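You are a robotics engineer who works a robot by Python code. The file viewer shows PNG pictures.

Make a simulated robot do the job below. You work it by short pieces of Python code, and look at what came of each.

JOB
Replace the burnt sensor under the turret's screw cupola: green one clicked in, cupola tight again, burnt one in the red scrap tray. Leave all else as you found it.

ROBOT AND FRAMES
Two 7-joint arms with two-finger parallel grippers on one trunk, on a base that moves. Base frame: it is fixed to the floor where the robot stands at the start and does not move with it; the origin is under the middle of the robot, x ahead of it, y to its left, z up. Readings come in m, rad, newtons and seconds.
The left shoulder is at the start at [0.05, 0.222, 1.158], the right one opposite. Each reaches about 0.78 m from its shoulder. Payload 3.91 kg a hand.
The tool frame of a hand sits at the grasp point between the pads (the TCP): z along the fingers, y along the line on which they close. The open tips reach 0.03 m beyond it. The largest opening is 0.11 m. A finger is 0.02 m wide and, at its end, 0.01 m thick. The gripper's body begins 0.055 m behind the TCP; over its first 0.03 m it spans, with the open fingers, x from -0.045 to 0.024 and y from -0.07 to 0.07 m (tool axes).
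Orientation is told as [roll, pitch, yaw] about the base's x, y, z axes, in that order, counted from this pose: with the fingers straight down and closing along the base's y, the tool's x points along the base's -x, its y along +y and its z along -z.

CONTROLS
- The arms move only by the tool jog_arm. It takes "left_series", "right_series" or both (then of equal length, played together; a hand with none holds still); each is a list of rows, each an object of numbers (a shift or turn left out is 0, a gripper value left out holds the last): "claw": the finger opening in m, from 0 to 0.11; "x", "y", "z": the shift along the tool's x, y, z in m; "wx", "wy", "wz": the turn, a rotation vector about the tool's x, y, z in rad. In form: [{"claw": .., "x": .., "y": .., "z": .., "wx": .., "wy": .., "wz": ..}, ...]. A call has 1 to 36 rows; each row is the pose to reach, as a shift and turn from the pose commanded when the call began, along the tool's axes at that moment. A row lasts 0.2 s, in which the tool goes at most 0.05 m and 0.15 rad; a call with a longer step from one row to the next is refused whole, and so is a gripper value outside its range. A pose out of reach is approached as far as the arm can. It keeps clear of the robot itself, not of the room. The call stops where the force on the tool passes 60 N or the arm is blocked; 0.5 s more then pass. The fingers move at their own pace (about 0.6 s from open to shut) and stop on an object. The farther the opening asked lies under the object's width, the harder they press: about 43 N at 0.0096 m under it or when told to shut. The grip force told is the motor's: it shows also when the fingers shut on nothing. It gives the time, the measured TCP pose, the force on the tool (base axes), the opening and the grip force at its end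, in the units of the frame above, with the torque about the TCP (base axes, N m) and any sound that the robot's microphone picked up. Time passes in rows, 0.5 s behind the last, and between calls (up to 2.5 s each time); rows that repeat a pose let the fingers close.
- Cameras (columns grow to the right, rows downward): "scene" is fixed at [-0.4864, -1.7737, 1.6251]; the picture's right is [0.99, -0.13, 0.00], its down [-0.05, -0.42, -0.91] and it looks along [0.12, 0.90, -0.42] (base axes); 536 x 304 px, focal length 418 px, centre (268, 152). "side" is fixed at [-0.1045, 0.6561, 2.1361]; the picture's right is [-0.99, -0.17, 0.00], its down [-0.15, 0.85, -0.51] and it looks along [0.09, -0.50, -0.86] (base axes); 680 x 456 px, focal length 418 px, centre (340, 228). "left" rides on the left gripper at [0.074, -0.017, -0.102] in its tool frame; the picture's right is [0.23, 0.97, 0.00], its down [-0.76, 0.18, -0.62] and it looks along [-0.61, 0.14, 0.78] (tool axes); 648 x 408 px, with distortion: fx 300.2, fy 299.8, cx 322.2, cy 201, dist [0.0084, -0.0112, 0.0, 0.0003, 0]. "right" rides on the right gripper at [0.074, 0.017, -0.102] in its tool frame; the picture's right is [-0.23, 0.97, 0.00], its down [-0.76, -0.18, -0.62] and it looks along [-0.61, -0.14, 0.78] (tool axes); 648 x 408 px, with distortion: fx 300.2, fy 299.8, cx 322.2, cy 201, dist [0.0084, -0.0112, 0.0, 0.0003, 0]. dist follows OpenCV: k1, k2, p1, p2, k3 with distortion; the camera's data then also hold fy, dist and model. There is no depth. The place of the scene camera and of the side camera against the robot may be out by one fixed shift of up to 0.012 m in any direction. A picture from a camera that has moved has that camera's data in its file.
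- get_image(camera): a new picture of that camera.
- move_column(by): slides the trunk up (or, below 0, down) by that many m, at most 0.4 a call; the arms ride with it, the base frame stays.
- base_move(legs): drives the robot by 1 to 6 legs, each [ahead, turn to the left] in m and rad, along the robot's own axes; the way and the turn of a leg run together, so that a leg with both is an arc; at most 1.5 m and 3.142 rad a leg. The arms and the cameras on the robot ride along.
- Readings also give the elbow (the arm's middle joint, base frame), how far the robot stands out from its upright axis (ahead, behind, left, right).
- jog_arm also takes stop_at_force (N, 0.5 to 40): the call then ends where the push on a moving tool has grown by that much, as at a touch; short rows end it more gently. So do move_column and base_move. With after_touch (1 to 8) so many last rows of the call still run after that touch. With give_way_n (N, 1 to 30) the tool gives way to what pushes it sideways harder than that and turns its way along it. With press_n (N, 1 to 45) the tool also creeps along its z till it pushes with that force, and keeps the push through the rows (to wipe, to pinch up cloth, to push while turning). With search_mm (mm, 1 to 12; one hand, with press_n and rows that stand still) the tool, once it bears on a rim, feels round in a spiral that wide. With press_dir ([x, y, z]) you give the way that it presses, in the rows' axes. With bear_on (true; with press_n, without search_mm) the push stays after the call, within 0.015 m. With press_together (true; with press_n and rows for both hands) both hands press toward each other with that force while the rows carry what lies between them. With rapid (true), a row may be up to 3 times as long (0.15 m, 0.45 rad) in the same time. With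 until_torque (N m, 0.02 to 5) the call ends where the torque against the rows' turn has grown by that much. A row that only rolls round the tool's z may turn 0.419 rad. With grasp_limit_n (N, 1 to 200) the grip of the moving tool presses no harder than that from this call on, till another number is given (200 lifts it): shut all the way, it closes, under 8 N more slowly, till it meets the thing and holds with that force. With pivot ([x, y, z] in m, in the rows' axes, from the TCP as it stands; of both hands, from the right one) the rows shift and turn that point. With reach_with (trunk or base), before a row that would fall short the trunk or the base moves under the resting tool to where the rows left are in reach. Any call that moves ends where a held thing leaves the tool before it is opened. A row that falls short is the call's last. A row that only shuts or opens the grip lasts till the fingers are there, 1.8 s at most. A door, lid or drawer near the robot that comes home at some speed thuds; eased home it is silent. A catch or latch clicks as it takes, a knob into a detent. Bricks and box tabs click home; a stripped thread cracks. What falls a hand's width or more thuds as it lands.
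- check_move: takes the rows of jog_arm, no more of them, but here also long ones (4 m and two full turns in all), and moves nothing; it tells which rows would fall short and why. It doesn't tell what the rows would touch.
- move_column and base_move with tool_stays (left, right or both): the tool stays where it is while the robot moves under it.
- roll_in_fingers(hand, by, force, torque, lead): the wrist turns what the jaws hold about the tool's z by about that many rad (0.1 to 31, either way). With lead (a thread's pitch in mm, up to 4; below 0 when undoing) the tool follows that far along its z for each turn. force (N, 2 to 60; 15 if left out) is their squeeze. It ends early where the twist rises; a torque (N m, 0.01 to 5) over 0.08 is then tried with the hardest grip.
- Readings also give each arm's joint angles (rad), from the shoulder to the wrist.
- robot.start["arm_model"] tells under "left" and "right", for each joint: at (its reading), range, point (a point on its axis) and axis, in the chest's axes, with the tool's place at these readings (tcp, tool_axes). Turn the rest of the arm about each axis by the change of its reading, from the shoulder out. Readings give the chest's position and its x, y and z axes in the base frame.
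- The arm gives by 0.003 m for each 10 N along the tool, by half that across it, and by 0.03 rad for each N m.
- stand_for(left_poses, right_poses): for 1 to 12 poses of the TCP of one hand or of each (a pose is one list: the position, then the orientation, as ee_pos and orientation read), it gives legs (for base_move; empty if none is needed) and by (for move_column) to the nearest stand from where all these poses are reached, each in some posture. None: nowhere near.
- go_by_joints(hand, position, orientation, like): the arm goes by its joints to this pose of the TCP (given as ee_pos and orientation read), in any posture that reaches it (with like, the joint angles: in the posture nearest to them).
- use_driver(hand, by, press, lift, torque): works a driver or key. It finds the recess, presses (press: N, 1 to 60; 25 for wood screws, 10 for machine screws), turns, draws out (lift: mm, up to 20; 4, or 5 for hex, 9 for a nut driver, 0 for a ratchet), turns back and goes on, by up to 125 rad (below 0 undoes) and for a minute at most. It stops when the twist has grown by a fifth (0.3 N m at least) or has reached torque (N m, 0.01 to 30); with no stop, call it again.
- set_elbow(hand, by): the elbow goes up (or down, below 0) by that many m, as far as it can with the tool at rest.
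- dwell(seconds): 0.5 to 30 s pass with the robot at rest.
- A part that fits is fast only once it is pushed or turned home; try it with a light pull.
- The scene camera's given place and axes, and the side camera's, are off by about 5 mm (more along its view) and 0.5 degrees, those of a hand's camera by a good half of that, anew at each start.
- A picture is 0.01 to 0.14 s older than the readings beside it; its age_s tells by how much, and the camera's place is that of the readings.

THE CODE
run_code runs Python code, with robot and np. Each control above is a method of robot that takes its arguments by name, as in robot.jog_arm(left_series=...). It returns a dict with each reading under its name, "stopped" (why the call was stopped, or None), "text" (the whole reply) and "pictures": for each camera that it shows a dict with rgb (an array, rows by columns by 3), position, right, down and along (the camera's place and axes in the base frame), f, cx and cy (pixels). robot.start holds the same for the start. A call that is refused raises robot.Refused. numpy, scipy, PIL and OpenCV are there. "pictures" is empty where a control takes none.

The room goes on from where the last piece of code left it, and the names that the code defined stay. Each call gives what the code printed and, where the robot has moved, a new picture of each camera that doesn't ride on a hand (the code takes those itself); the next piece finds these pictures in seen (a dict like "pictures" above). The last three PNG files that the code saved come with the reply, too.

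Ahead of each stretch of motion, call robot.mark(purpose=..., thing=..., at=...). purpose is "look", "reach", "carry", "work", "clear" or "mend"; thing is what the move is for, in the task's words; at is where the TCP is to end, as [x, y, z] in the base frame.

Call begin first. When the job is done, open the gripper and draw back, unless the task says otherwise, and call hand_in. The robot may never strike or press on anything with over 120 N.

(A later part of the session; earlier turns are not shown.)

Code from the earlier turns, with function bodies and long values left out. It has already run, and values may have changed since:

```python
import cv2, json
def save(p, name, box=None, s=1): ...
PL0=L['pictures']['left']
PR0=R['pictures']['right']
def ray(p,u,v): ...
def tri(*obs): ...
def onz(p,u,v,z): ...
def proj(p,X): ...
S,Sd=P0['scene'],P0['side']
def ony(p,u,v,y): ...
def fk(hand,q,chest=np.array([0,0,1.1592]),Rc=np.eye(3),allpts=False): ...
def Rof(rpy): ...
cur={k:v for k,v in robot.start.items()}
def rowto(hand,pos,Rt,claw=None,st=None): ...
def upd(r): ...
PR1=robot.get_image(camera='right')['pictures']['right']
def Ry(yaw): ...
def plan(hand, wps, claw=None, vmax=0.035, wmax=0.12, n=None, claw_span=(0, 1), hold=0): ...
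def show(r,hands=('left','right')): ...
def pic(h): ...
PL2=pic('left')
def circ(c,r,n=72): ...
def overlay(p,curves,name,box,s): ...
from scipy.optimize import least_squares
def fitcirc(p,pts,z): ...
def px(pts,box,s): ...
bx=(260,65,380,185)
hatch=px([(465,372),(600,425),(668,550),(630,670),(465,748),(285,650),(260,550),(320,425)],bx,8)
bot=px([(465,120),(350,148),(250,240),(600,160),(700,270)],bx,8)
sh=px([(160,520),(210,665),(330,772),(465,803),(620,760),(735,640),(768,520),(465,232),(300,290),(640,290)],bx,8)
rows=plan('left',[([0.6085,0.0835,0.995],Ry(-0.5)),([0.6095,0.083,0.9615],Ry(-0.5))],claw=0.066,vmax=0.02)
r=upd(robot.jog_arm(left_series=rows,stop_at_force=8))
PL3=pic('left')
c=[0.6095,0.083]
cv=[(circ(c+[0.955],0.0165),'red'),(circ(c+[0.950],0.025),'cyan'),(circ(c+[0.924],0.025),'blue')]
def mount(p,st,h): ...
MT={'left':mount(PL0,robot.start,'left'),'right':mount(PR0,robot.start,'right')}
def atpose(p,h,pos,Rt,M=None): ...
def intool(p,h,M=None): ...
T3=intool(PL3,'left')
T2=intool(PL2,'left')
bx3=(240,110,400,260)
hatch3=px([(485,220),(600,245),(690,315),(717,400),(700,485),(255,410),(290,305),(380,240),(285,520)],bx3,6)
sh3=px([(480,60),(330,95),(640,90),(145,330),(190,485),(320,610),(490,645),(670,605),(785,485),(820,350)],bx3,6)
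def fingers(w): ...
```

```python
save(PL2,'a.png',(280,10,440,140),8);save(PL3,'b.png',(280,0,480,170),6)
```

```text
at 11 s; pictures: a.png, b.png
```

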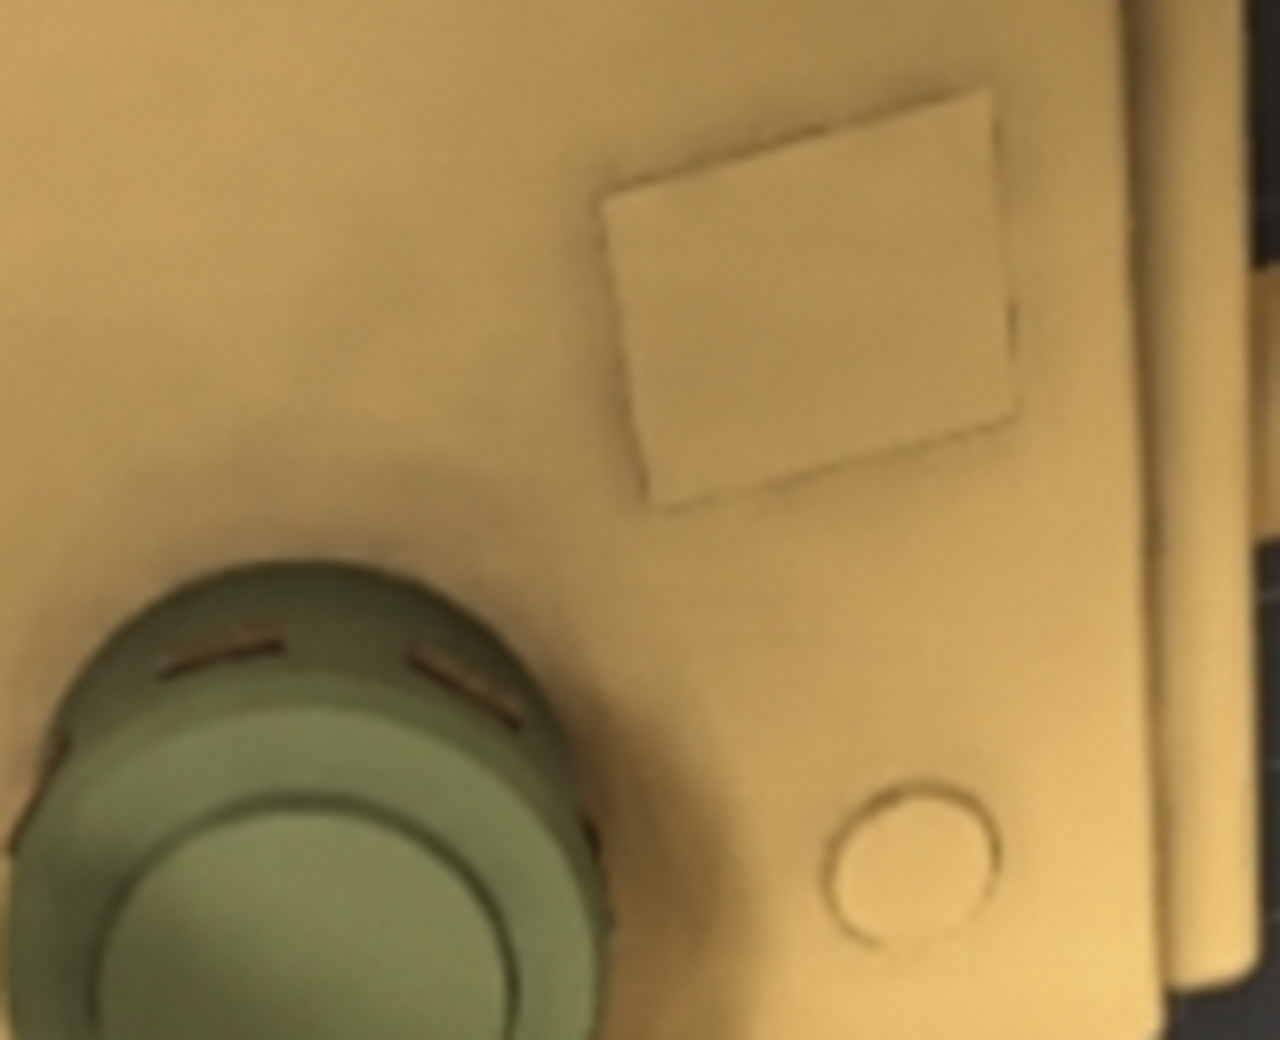

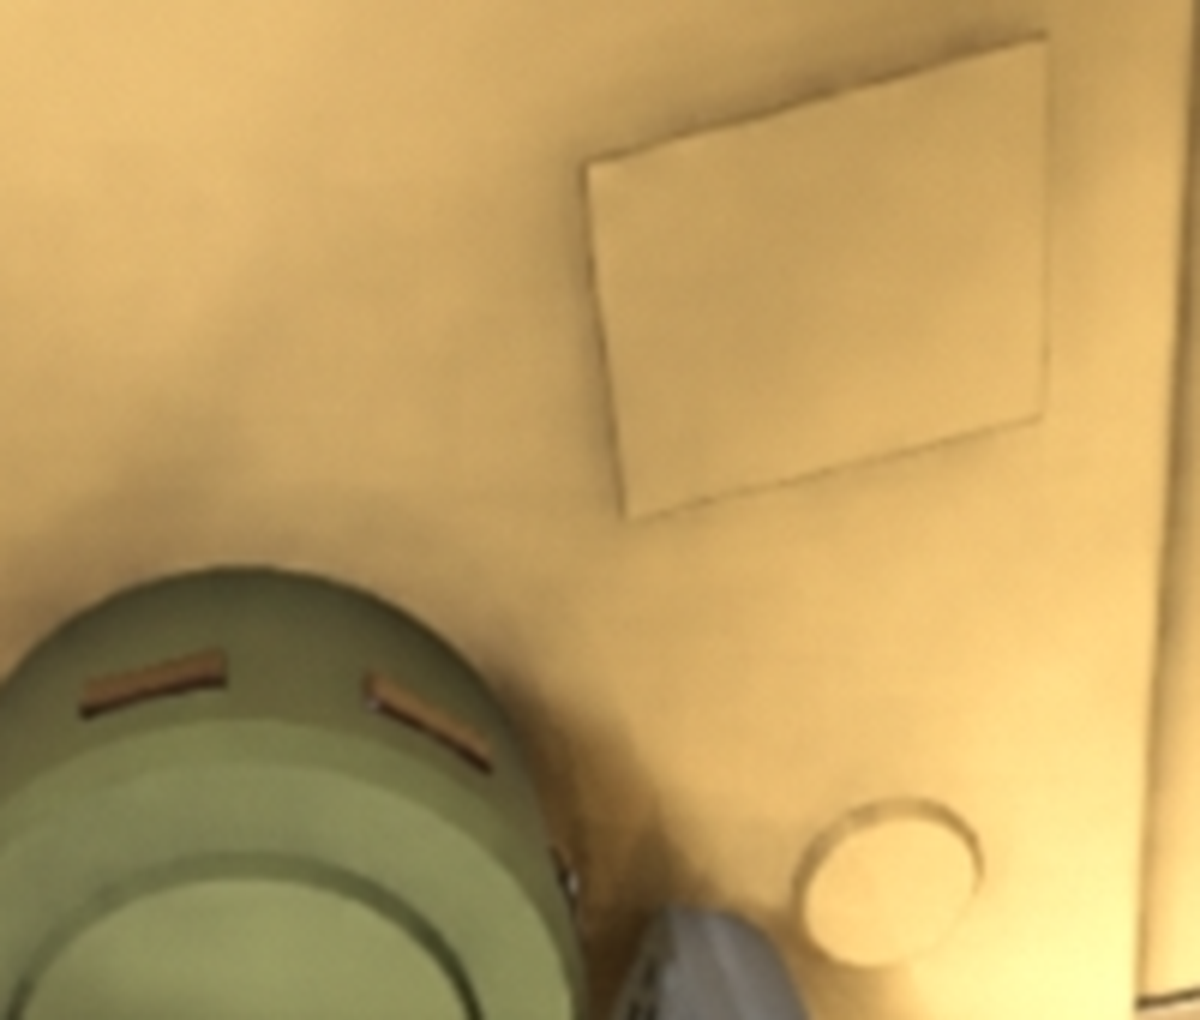

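```python
a=px([(603,203),(992,90),(1015,420),(652,510),(915,873),(160,678),(285,650),(522,725),(305,993)],(280,10),8)
b=px([(590,165),(1046,38),(1042,418),(627,520),(890,893),(82,717),(227,683),(492,770)],(280,0),6)+px([(485,408)],bx3,6)
for (u,v),(u2,v2) in zip(a,b): print(tri((PL2,u,v),(PL3,u2,v2)))
print(PL3['position']-PL2['position'])
# best shift between the two views, given parallel cameras
def res(x):
    d=np.array([x[0],x[1],-0.0681]);q=dict(T2);q['position']=T2['position']+d
    return [tri((q,u,v),(T3,u2,v2))[1][0] for (u,v),(u2,v2) in zip(a,b)]
for dx in (0.011,0.0128,0.0145):
    q=dict(T2);q['position']=T2['position']+np.array([dx,-0.0005,-0.0681])
    print(dx,[tri((q,u,v),(T3,u2,v2)) for (u,v),(u2,v2) in list(zip(a,b))[::2]])
```

```text
(array([0.568 , 0.1202, 0.9118]), [0.0001, 0.0001])
(array([0.5672, 0.1503, 0.919 ]), [0.0002, 0.0002])
(array([0.5906, 0.1487, 0.9233]), [0.0004, 0.0004])
(array([0.5898, 0.1185, 0.923 ]), [0.0007, 0.0007])
(array([0.6254, 0.1352, 0.9273]), [0.0007, 0.0007])
(array([0.5789, 0.0812, 0.9626]), [0.0002, 0.0002])
(array([0.5809, 0.0897, 0.9581]), [0.0004, 0.0004])
(array([0.593 , 0.1045, 0.9529]), [0.0007, 0.0007])
(array([0.6035, 0.0846, 0.9657]), [0.0005, 0.0005])
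[ 0.0136 -0.0063 -0.0693]
0.011 [(array([0.0598, 0.0057, 0.0127]), [0.0015, 0.0015]), (array([0.0504, 0.044 , 0.0296]), [0.0014, 0.0014]), (array([0.0104, 0.0537, 0.0382]), [0.0011, 0.0011]), (array([ 0.0126, -0.006 ,  0.0489]), [0.0003, 0.0003]), (array([-0.0031, -0.0004,  0.0136]), [0.0001, 0.0001])]
0.0128 [(array([0.059 , 0.0078, 0.0263]), [0.0008, 0.0008]), (array([0.0509, 0.0447, 0.0315]), [0.0006, 0.0006]), (array([0.0126, 0.0523, 0.0348]), [0.0003, 0.0003]), (array([ 0.0215, -0.0074,  0.0269]), [0.0, 0.0]), (array([ 0.0029, -0.0015,  0.0046]), [0.0001, 0.0001])]
0.0145 [(array([0.0582, 0.0099, 0.0391]), [0.0001, 0.0001]), (array([0.0515, 0.0454, 0.0333]), [0.0003, 0.0003]), (array([0.0148, 0.0509, 0.0316]), [0.0004, 0.0004]), (array([ 0.03  , -0.0087,  0.0061]), [0.0002, 0.0002]), (array([ 0.0086, -0.0025, -0.0039]), [0.0004, 0.0004])]
at 11 s; pictures: none, as the robot has not moved
```

```python
r=upd(robot.jog_arm(left_series=[dict(claw=0.0,x=0.001)]*4));show(r,('left',))
PL4=pic('left');save(PL4,'l.png',None,2)
```

```text
clock: 11.4
left_ee_pos: [0.6122, 0.0842, 0.9608]
left_orientation: [0.003, -0.001, -0.504]
left_contact_force: [2.3, 0.7, 0.0]
left_mean force: [2.61, 0.13, 0.21]
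left_moment: [-0.05, -0.11, 0.01]
left_grip_width: 0.0484
left_grasp_force: 43.0
left_joint angles: [1.58, 0.099, -1.609, 0.993, 1.595, -1.545, 0.279]
left_elbow: [0.3938, 0.2707, 1.1591]
left joints allow a turn about the tool's z of: [3.142, -2.618]
robot x, y, heading: [0.0744, 0.0045, 0.107]
chest position: [0.0726, 0.004, 1.1557]
stops so far: 1
at 11 s; pictures: scene, side, l.png
```

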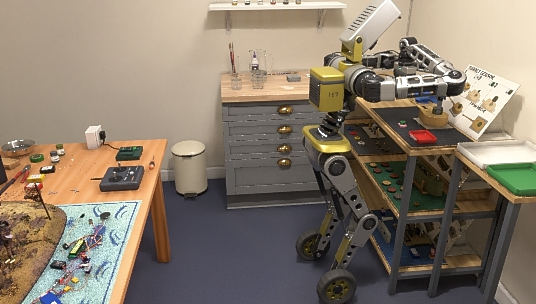

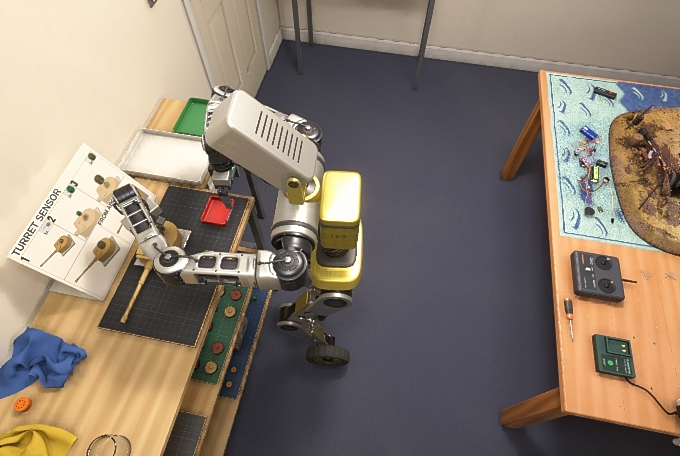

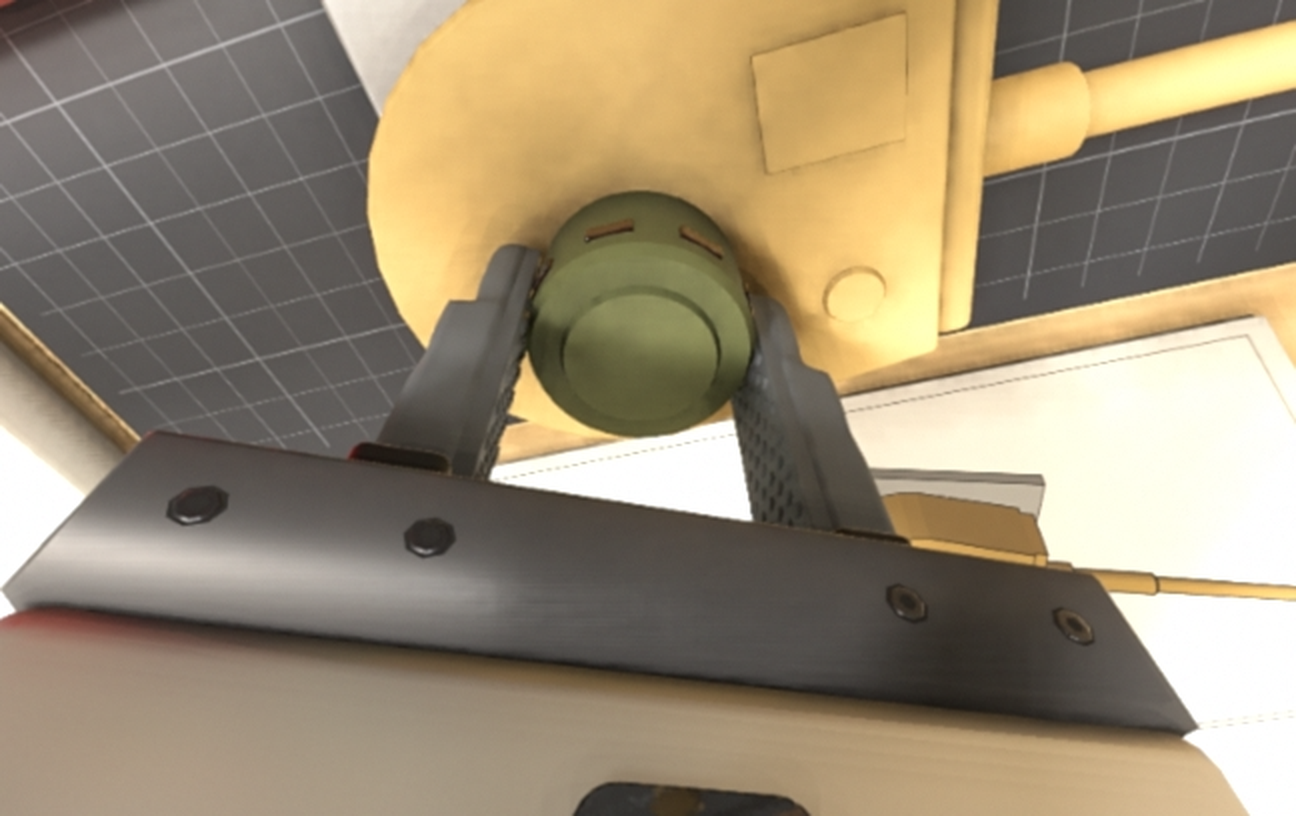

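```python
robot.mark(purpose='work',thing='cupola',at=[0.610,0.083,0.962])
rows=[dict(wz=-a) for a in (0.03,0.07,0.11,0.15,0.2,0.25)]
r=upd(robot.jog_arm(left_series=rows,until_torque=1.5));show(r,('left',))
PL5=pic('left');save(PL5,'l.png',None,2)
```

```text
clock: 13.1
left_ee_pos: [0.613, 0.0844, 0.9598]
left_orientation: [0.005, -0.003, -0.256]
left_contact_force: [3.6, 2.0, 0.7]
left_moment: [0.18, 0.02, -0.2]
left_grip_width: 0.0484
left_grasp_force: 43.4
left_joint angles: [1.578, 0.099, -1.621, 0.995, 1.599, -1.532, 0.527]
left_elbow: [0.3912, 0.2738, 1.1623]
left joints allow a turn about the tool's z of: [3.491, -2.443]
robot x, y, heading: [0.0744, 0.0045, 0.107]
chest position: [0.0739, 0.0042, 1.1598]
stops so far: 1
at 13 s; pictures: scene, side, l.png
```

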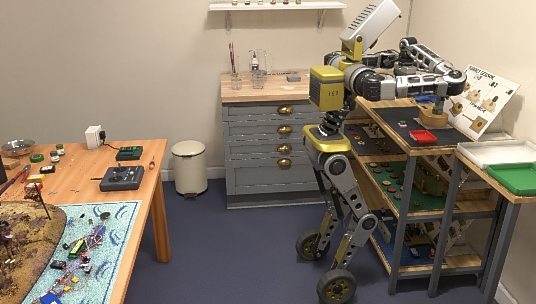

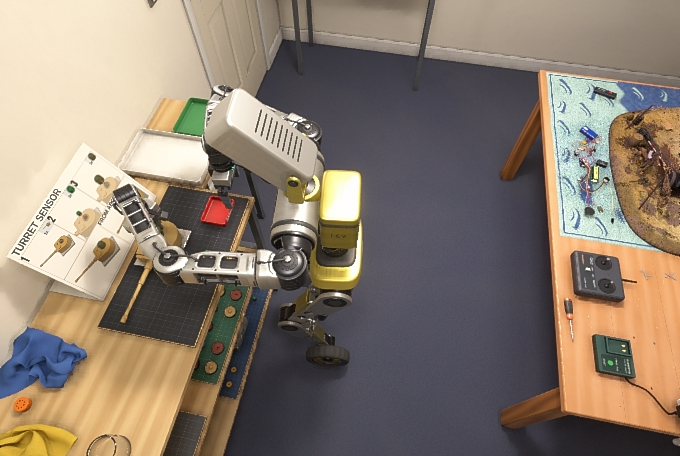

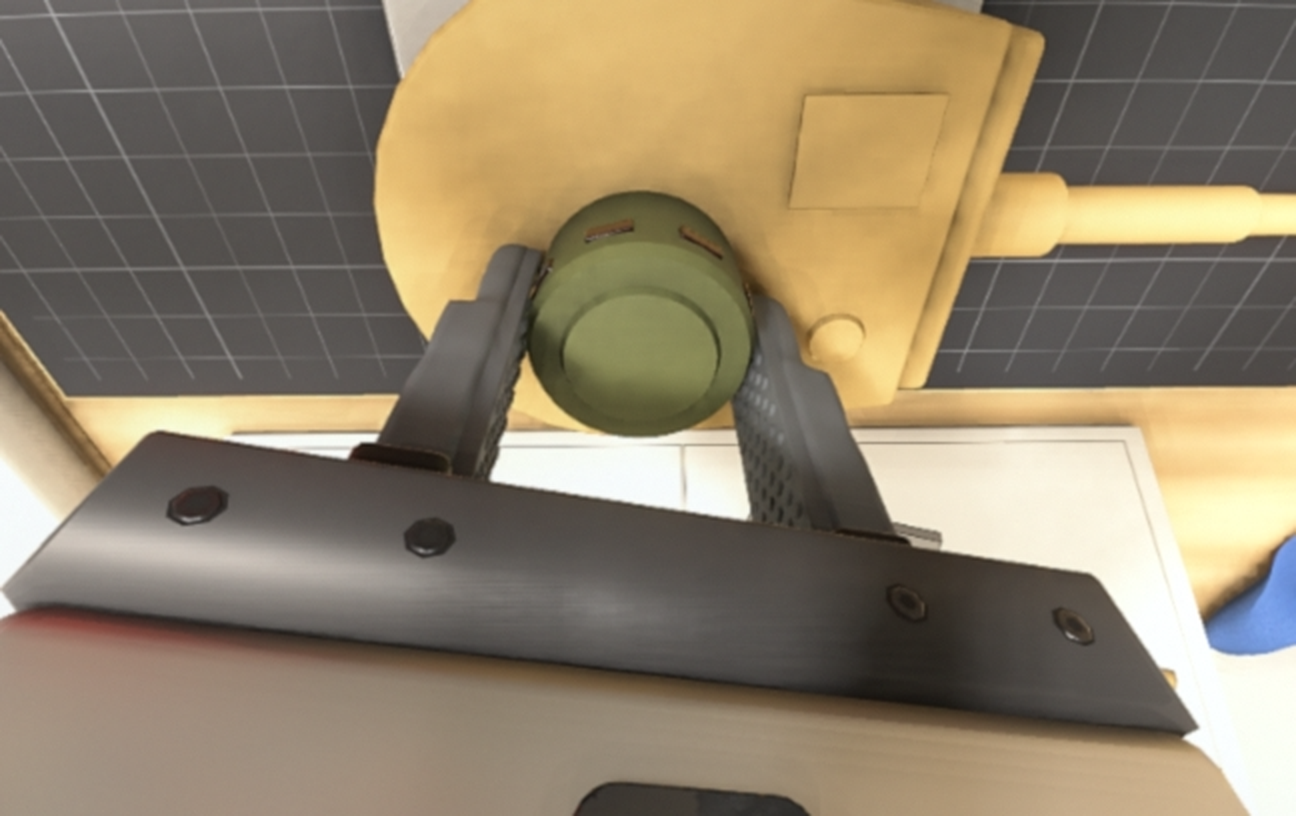

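```python
r=upd(robot.roll_in_fingers(hand='left',by=-14,force=30,lead=-3));show(r,('left',))
PL6=pic('left');save(PL6,'l.png',None,2)
```

```text
clock: 75.7
left_ee_pos: [0.6104, 0.0856, 0.9673]
left_orientation: [0.0, -0.011, 1.176]
left_contact_force: [-0.3, 0.3, 0.3]
left_mean force: [0.05, 0.1, -0.21]
left_moment: [0.0, 0.01, 0.01]
left_grip_width: 0.0736
left_grasp_force: 0.0
left_joint angles: [1.166, -0.07, -0.726, 1.016, 0.686, -1.976, 1.773]
left_elbow: [0.3782, 0.2262, 1.0574]
robot x, y, heading: [0.0744, 0.0045, 0.107]
chest position: [0.0735, 0.004, 1.1596]
stops so far: 1
fingers rolled: -13.998
strokes: 6
at 76 s; pictures: scene, side, l.png
```

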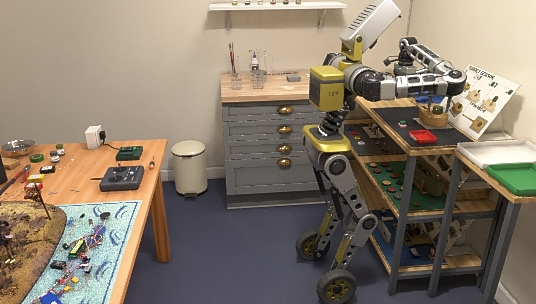

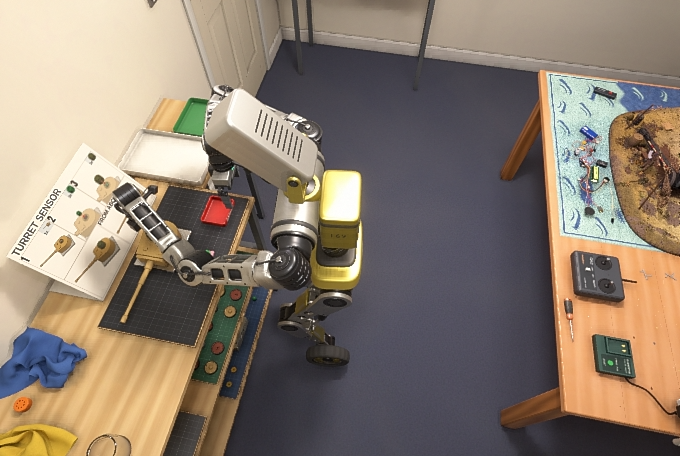

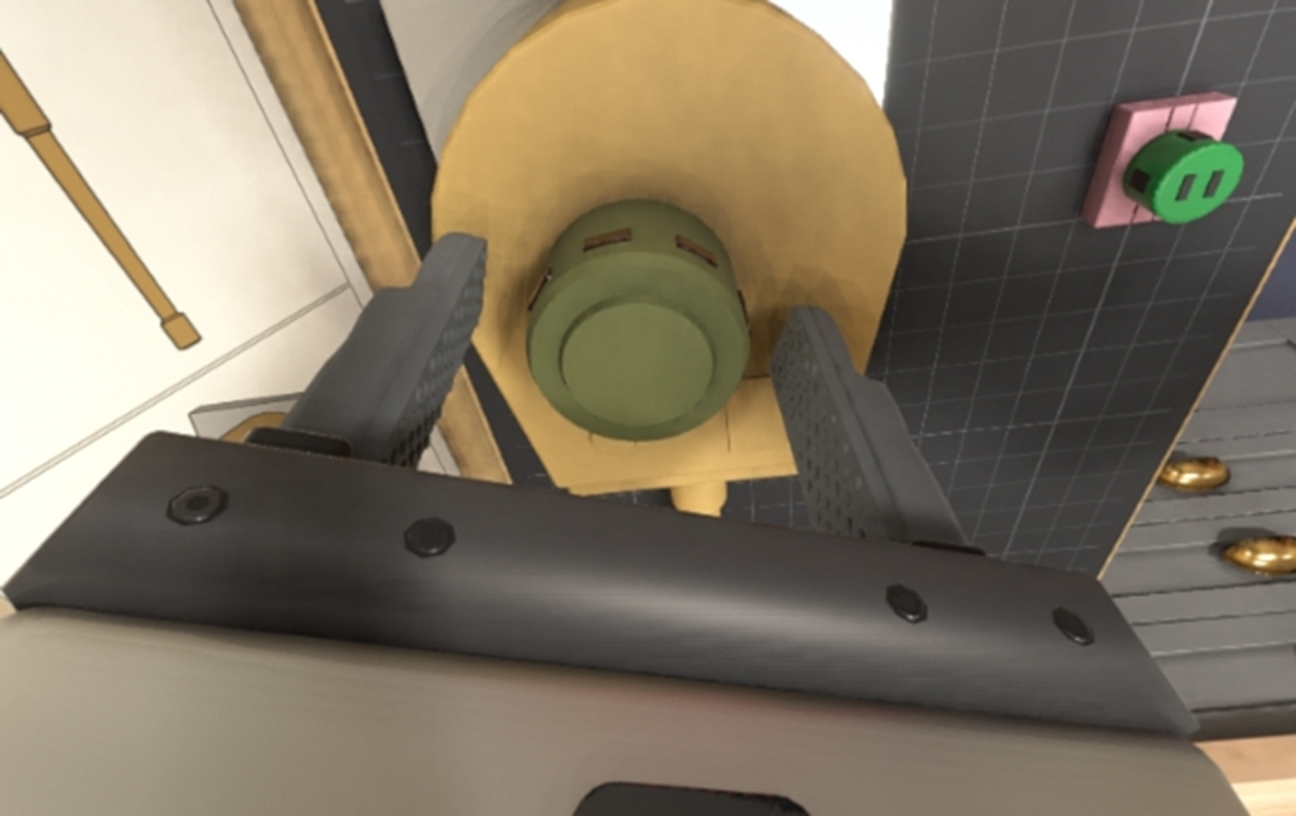

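```python
def cupmask(p):
    im=cv2.resize(p['rgb'],None,fx=4,fy=4,interpolation=cv2.INTER_CUBIC).astype(float)
    im=cv2.GaussianBlur(im,(0,0),2)
    R_,G_,B_=im[...,0],im[...,1],im[...,2]
    m=((G_>R_*0.93)&(G_>B_*1.22)).astype(np.uint8)
    n,lab,st,cen=cv2.connectedComponentsWithStats(m)
    k=1+np.argmax(st[1:,4]);m=(lab==k).astype(np.uint8)
    c=max(cv2.findContours(m,cv2.RETR_EXTERNAL,cv2.CHAIN_APPROX_NONE)[0],key=len)
    h=cv2.convexHull(c)
    M=cv2.moments(h)
    return (M['m10']/M['m00']+.5)/4-.5,(M['m01']/M['m00']+.5)/4-.5,np.sqrt(M['m00'])/4,np.array(cv2.boundingRect(h))/4
def modelmask(T,c):
    P=np.vstack([circ([c[0],c[1],c[2]+0.006],0.025),circ([c[0],c[1],c[2]+0.030],0.025),circ([c[0],c[1],c[2]+0.003],0.0235),circ(c,0.0165)])
    h=cv2.convexHull(proj(T,P).astype(np.float32));M=cv2.moments(h)
    return np.array([M['m10']/M['m00'],M['m01']/M['m00'],np.sqrt(M['m00'])])
for p in (PL2,PL3,PL4,PL5,PL6):
    m=cupmask(p);s=least_squares(lambda c:modelmask(T3,c)-np.array(m[:3]),[0,0,0.005],diff_step=None,x_scale=0.01,jac=lambda c:np.array([(modelmask(T3,c+e*2e-4)-modelmask(T3,c-e*2e-4))/4e-4 for e in np.eye(3)]).T)
    print(np.round(m[:3],2),m[3],s.x.round(4))
save(PL6,'a.png',(530,35,640,125),9)
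save(seen['scene'],'c.png',(415,95,455,135),20)
```

```text
[317.32 123.89  68.2 ] [281.25  81.75  73.75  82.25] [-0.0158 -0.      0.0819]
[319.77 159.22 100.67] [266.    96.75 110.75 122.  ] [ 0.0001 -0.0013  0.0062]
[318.69 161.   102.21] [259.75  97.5  119.75 121.75] [ 0.0004 -0.0019  0.0037]
[319.23 159.42 103.43] [259.5   97.25 119.5  121.  ] [ 0.0019 -0.0019  0.0028]
[318.65 161.71 100.53] [264.5 101.5 110.  118. ] [-0.001  -0.0016  0.0055]
at 76 s; pictures: a.png, c.png
```

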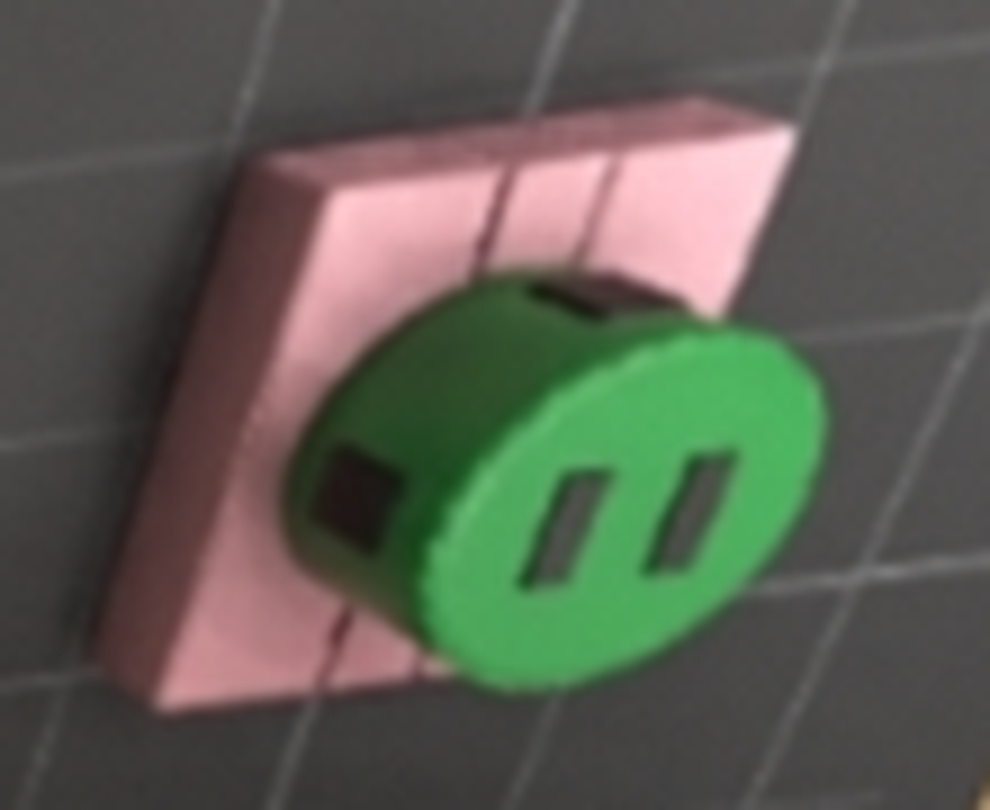

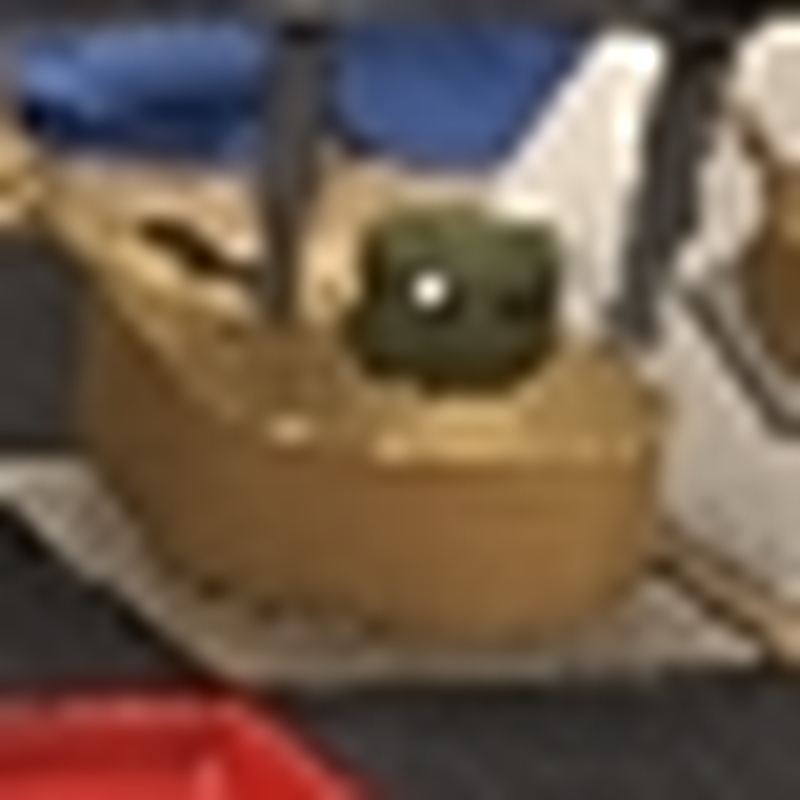

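```python
r=upd(robot.roll_in_fingers(hand='left',by=-10,force=25,lead=-2.6));show(r,('left',))
PL7=pic('left');save(PL7,'l.png',None,2)
save(robot.get_image(camera='scene')['pictures']['scene'],'c.png',(415,90,455,130),20)
```

```text
clock: 114.7
left_ee_pos: [0.6098, 0.0833, 0.973]
left_orientation: [-0.003, -0.009, 2.237]
left_contact_force: [-0.4, 0.0, -0.5]
left_moment: [0.03, -0.03, 0.01]
left_grip_width: 0.0486
left_grasp_force: 24.8
left_joint angles: [1.864, 0.012, -2.166, 1.002, 2.155, -1.279, 2.936]
left_elbow: [0.3839, 0.2506, 1.2368]
robot x, y, heading: [0.0744, 0.0045, 0.107]
chest position: [0.0734, 0.0034, 1.1616]
stops so far: 1
fingers rolled: -3.264
strokes: 5
stopped: it has come off its thread and is still held
at 115 s; pictures: scene, side, l.png, c.png
```

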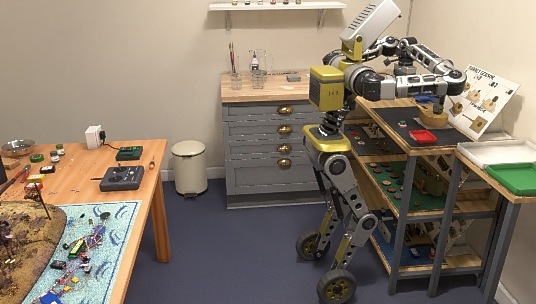

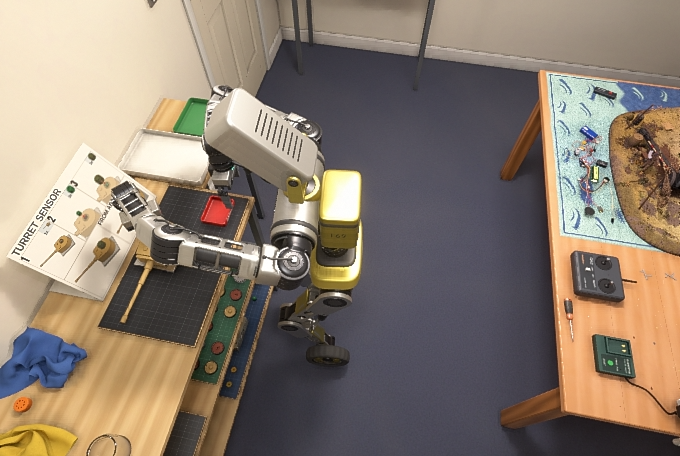

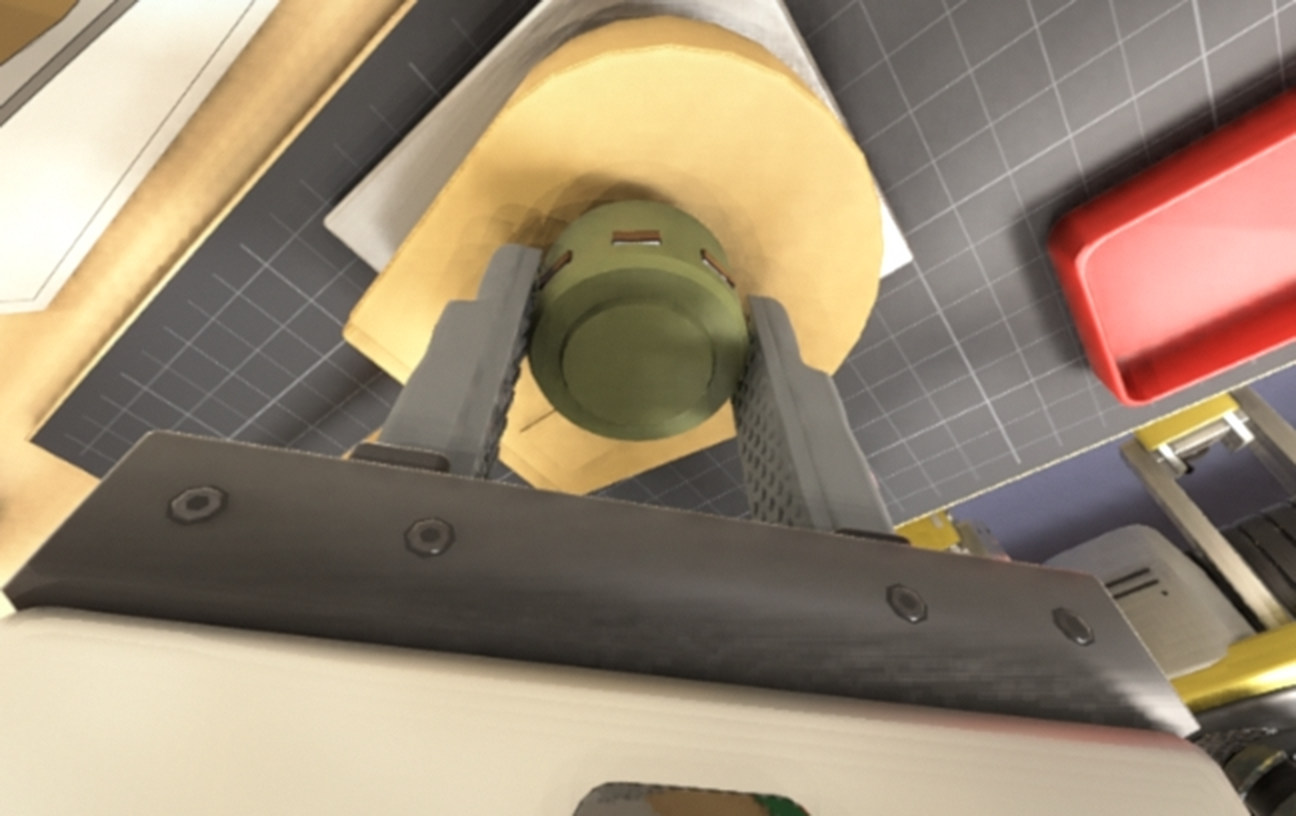

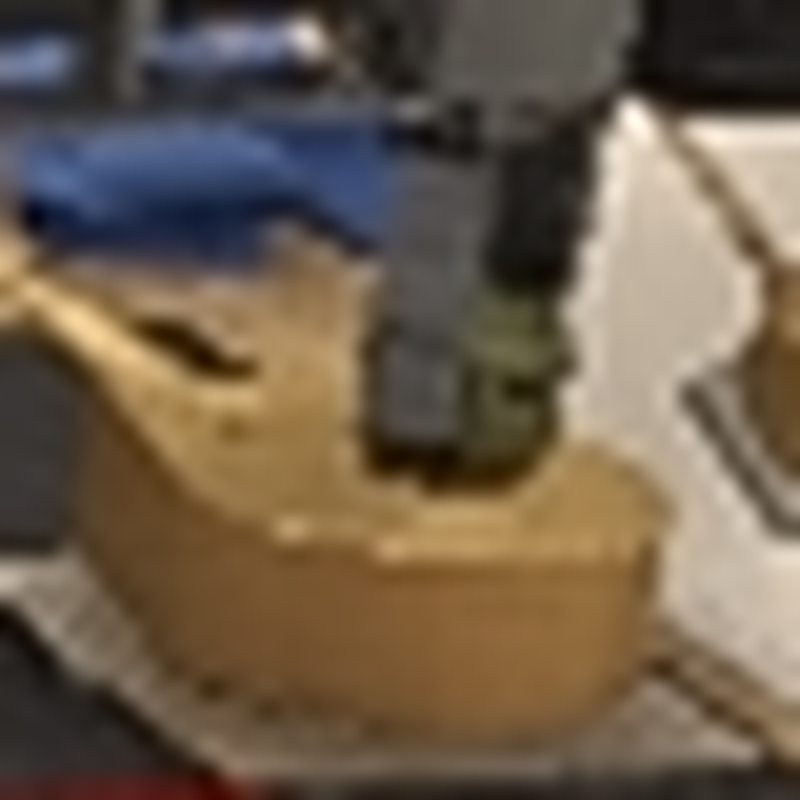

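```python
REL=dict(pos=np.array(cur['left_ee_pos']),rpy=np.array(cur['left_orientation']),q=cur['left_joint angles'])
Rl=Rof(REL['rpy']);p=REL['pos']
PARK=np.array([0.55,0.32,1.05])
lrows=[dict(z=-d) for d in (0.003,0.009,0.018,0.03)]
rest=plan('left',[(p+[0,0,0.03],Rl),(p+[0,0,0.048],Rl),(p+[-0.01,0.05,0.07],Rl),(PARK,Rl)],vmax=0.03)
rest=[r_ for r_ in rest if r_['z']<-0.036]
lrows+=rest
rrows=plan('right',[([0.595,0.078,1.02],Ry(0.0))],claw=0.05,vmax=0.03)
delay=max(0,len(lrows)+4-len(rrows))
rrows=[dict(x=0.0) for _ in range(delay)]+rrows
lrows+=[dict(lrows[-1]) for _ in range(len(rrows)-len(lrows))]
print(len(lrows),delay)
Rr=Rof(cur['right_orientation'])
for a,b in zip(lrows,rrows):
    pl=p+Rl@np.array([a.get(k,0) for k in 'xyz']);pr=cur['right_ee_pos']+Rr@np.array([b.get(k,0) for k in 'xyz'])
    print(pl.round(3),pr.round(3),np.linalg.norm((pl-pr)[:2]).round(3))
print(robot.check_move(left_series=lrows,right_series=rrows)['text'])
```

```text
20 7
[0.61  0.083 0.976] [ 0.351 -0.036  1.105] 0.285
[0.61  0.083 0.982] [ 0.351 -0.036  1.105] 0.285
[0.61  0.083 0.991] [ 0.351 -0.036  1.105] 0.285
[0.61  0.083 1.003] [ 0.351 -0.036  1.105] 0.285
[0.61  0.083 1.01 ] [ 0.351 -0.036  1.105] 0.285
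[0.609 0.09  1.03 ] [ 0.351 -0.036  1.105] 0.287
[0.602 0.121 1.041] [ 0.351 -0.036  1.105] 0.297
[0.596 0.149 1.044] [ 0.354 -0.034  1.104] 0.303
[0.59  0.175 1.046] [ 0.366 -0.028  1.1  ] 0.303
[0.583 0.202 1.047] [ 0.385 -0.019  1.093] 0.297
[0.576 0.229 1.048] [ 0.41  -0.008  1.085] 0.289
[0.569 0.257 1.049] [0.435 0.004 1.076] 0.286
[0.561 0.284 1.049] [0.46  0.015 1.067] 0.286
[0.555 0.304 1.05 ] [0.485 0.027 1.058] 0.285
[0.551 0.316 1.05 ] [0.51  0.039 1.05 ] 0.28
[0.55 0.32 1.05] [0.535 0.05  1.041] 0.27
[0.55 0.32 1.05] [0.56  0.062 1.032] 0.258
[0.55 0.32 1.05] [0.58  0.071 1.025] 0.251
[0.55 0.32 1.05] [0.591 0.076 1.021] 0.247
[0.55 0.32 1.05] [0.595 0.078 1.02 ] 0.246
every row is in reach
at 115 s; pictures: scene, side
```

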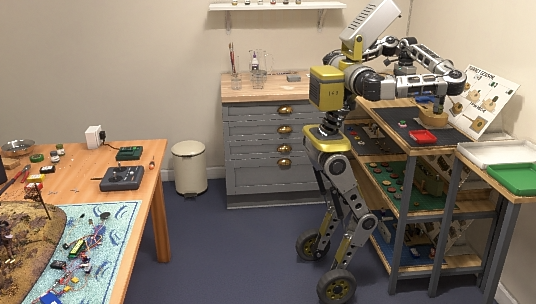

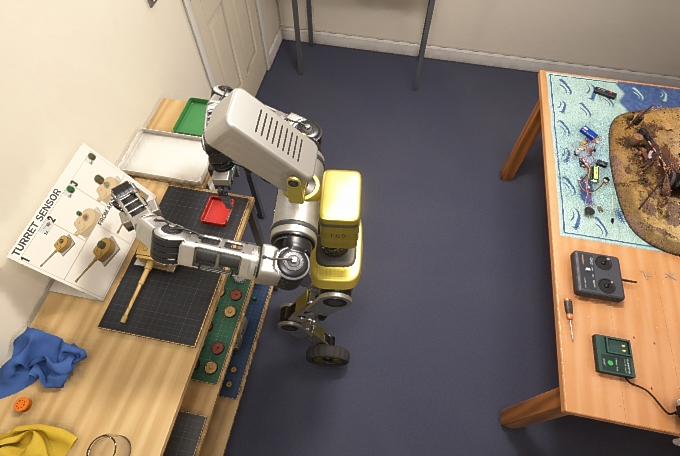

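```python
lrows[4]=dict(lrows[4],z=-0.044)
rrows=plan('right',[([0.592,0.05,1.02],Ry(0.0))],claw=0.06,vmax=0.03)
rrows=[dict(x=0.0) for _ in range(len(lrows)-len(rrows))]+rrows
robot.mark(purpose='carry',thing='cupola',at=PARK.tolist())
r=upd(robot.jog_arm(left_series=lrows,right_series=rrows));show(r)
LSHIFT=dict(lrows[-1])
PR2=pic('right');save(PR2,'r.png',None,2)
PL8=pic('left');save(PL8,'l.png',None,1)
```

```text
clock: 119.2
left_ee_pos: [0.5496, 0.3216, 1.0491]
left_orientation: [-0.003, -0.009, 2.237]
left_contact_force: [0.0, 0.0, -0.9]
left_moment: [0.03, 0.0, -0.03]
left_grip_width: 0.0483
left_grasp_force: 42.3
left_joint angles: [2.14, 0.691, -2.215, 1.44, 2.03, -1.4, 2.693]
left_elbow: [0.2872, 0.4275, 1.2812]
right_ee_pos: [0.5923, 0.05, 1.02]
right_orientation: [-0.001, 0.003, 0.006]
right_contact_force: [-0.2, -0.1, 0.0]
right_moment: [0.01, 0.04, 0.04]
right_grip_width: 0.06
right_grasp_force: 0.1
right_joint angles: [1.635, 0.127, -1.506, 1.117, -1.543, 1.667, -2.044]
right_elbow: [0.4449, -0.1976, 1.1849]
left joints allow a turn about the tool's z of: [5.76, -0.349]
right joints allow a turn about the tool's z of: [5.061, -0.873]
robot x, y, heading: [0.0744, 0.0045, 0.107]
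chest position: [0.0727, 0.0044, 1.1614]
stops so far: 1
at 119 s; pictures: scene, side, r.png, l.png
```

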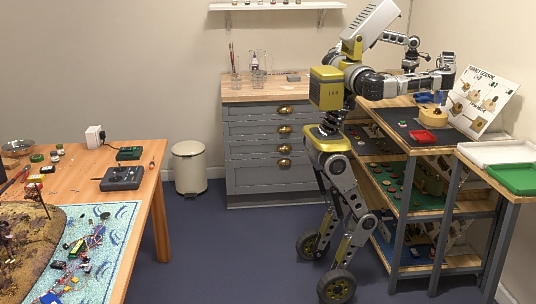

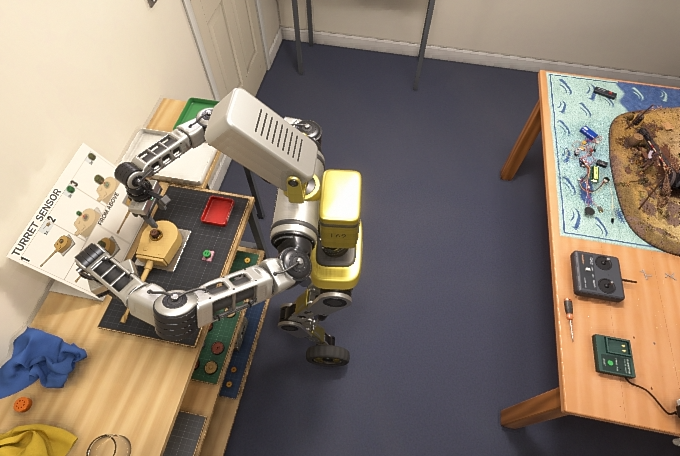

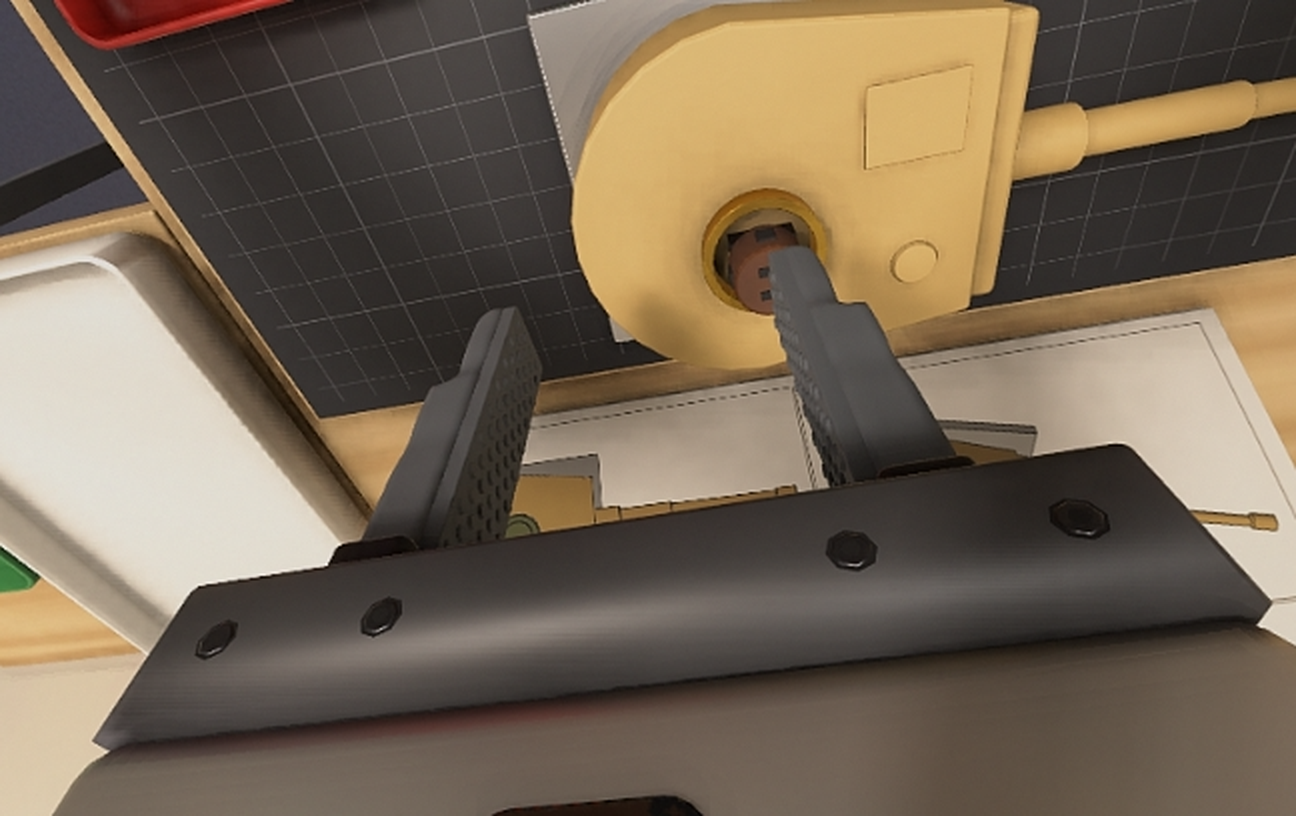

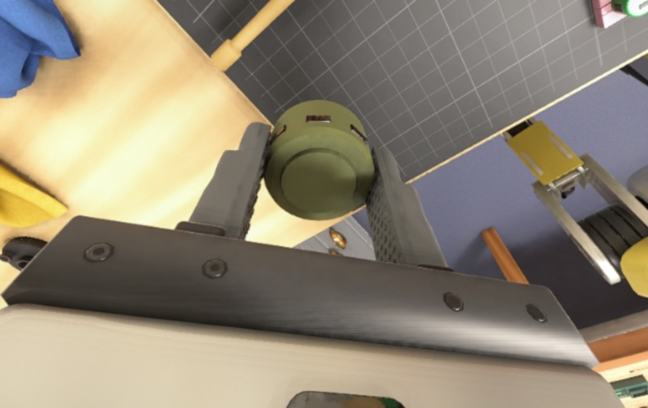

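```python
save(PR2,'a.png',(340,80,430,170),11)
save(seen['scene'],'c.png',(420,95,455,125),28)
save(seen['side'],'b.png',(140,218,175,250),26)
S2,Sd2=seen['scene'],seen['side']
```

```text
at 119 s; pictures: a.png, c.png, b.png
```

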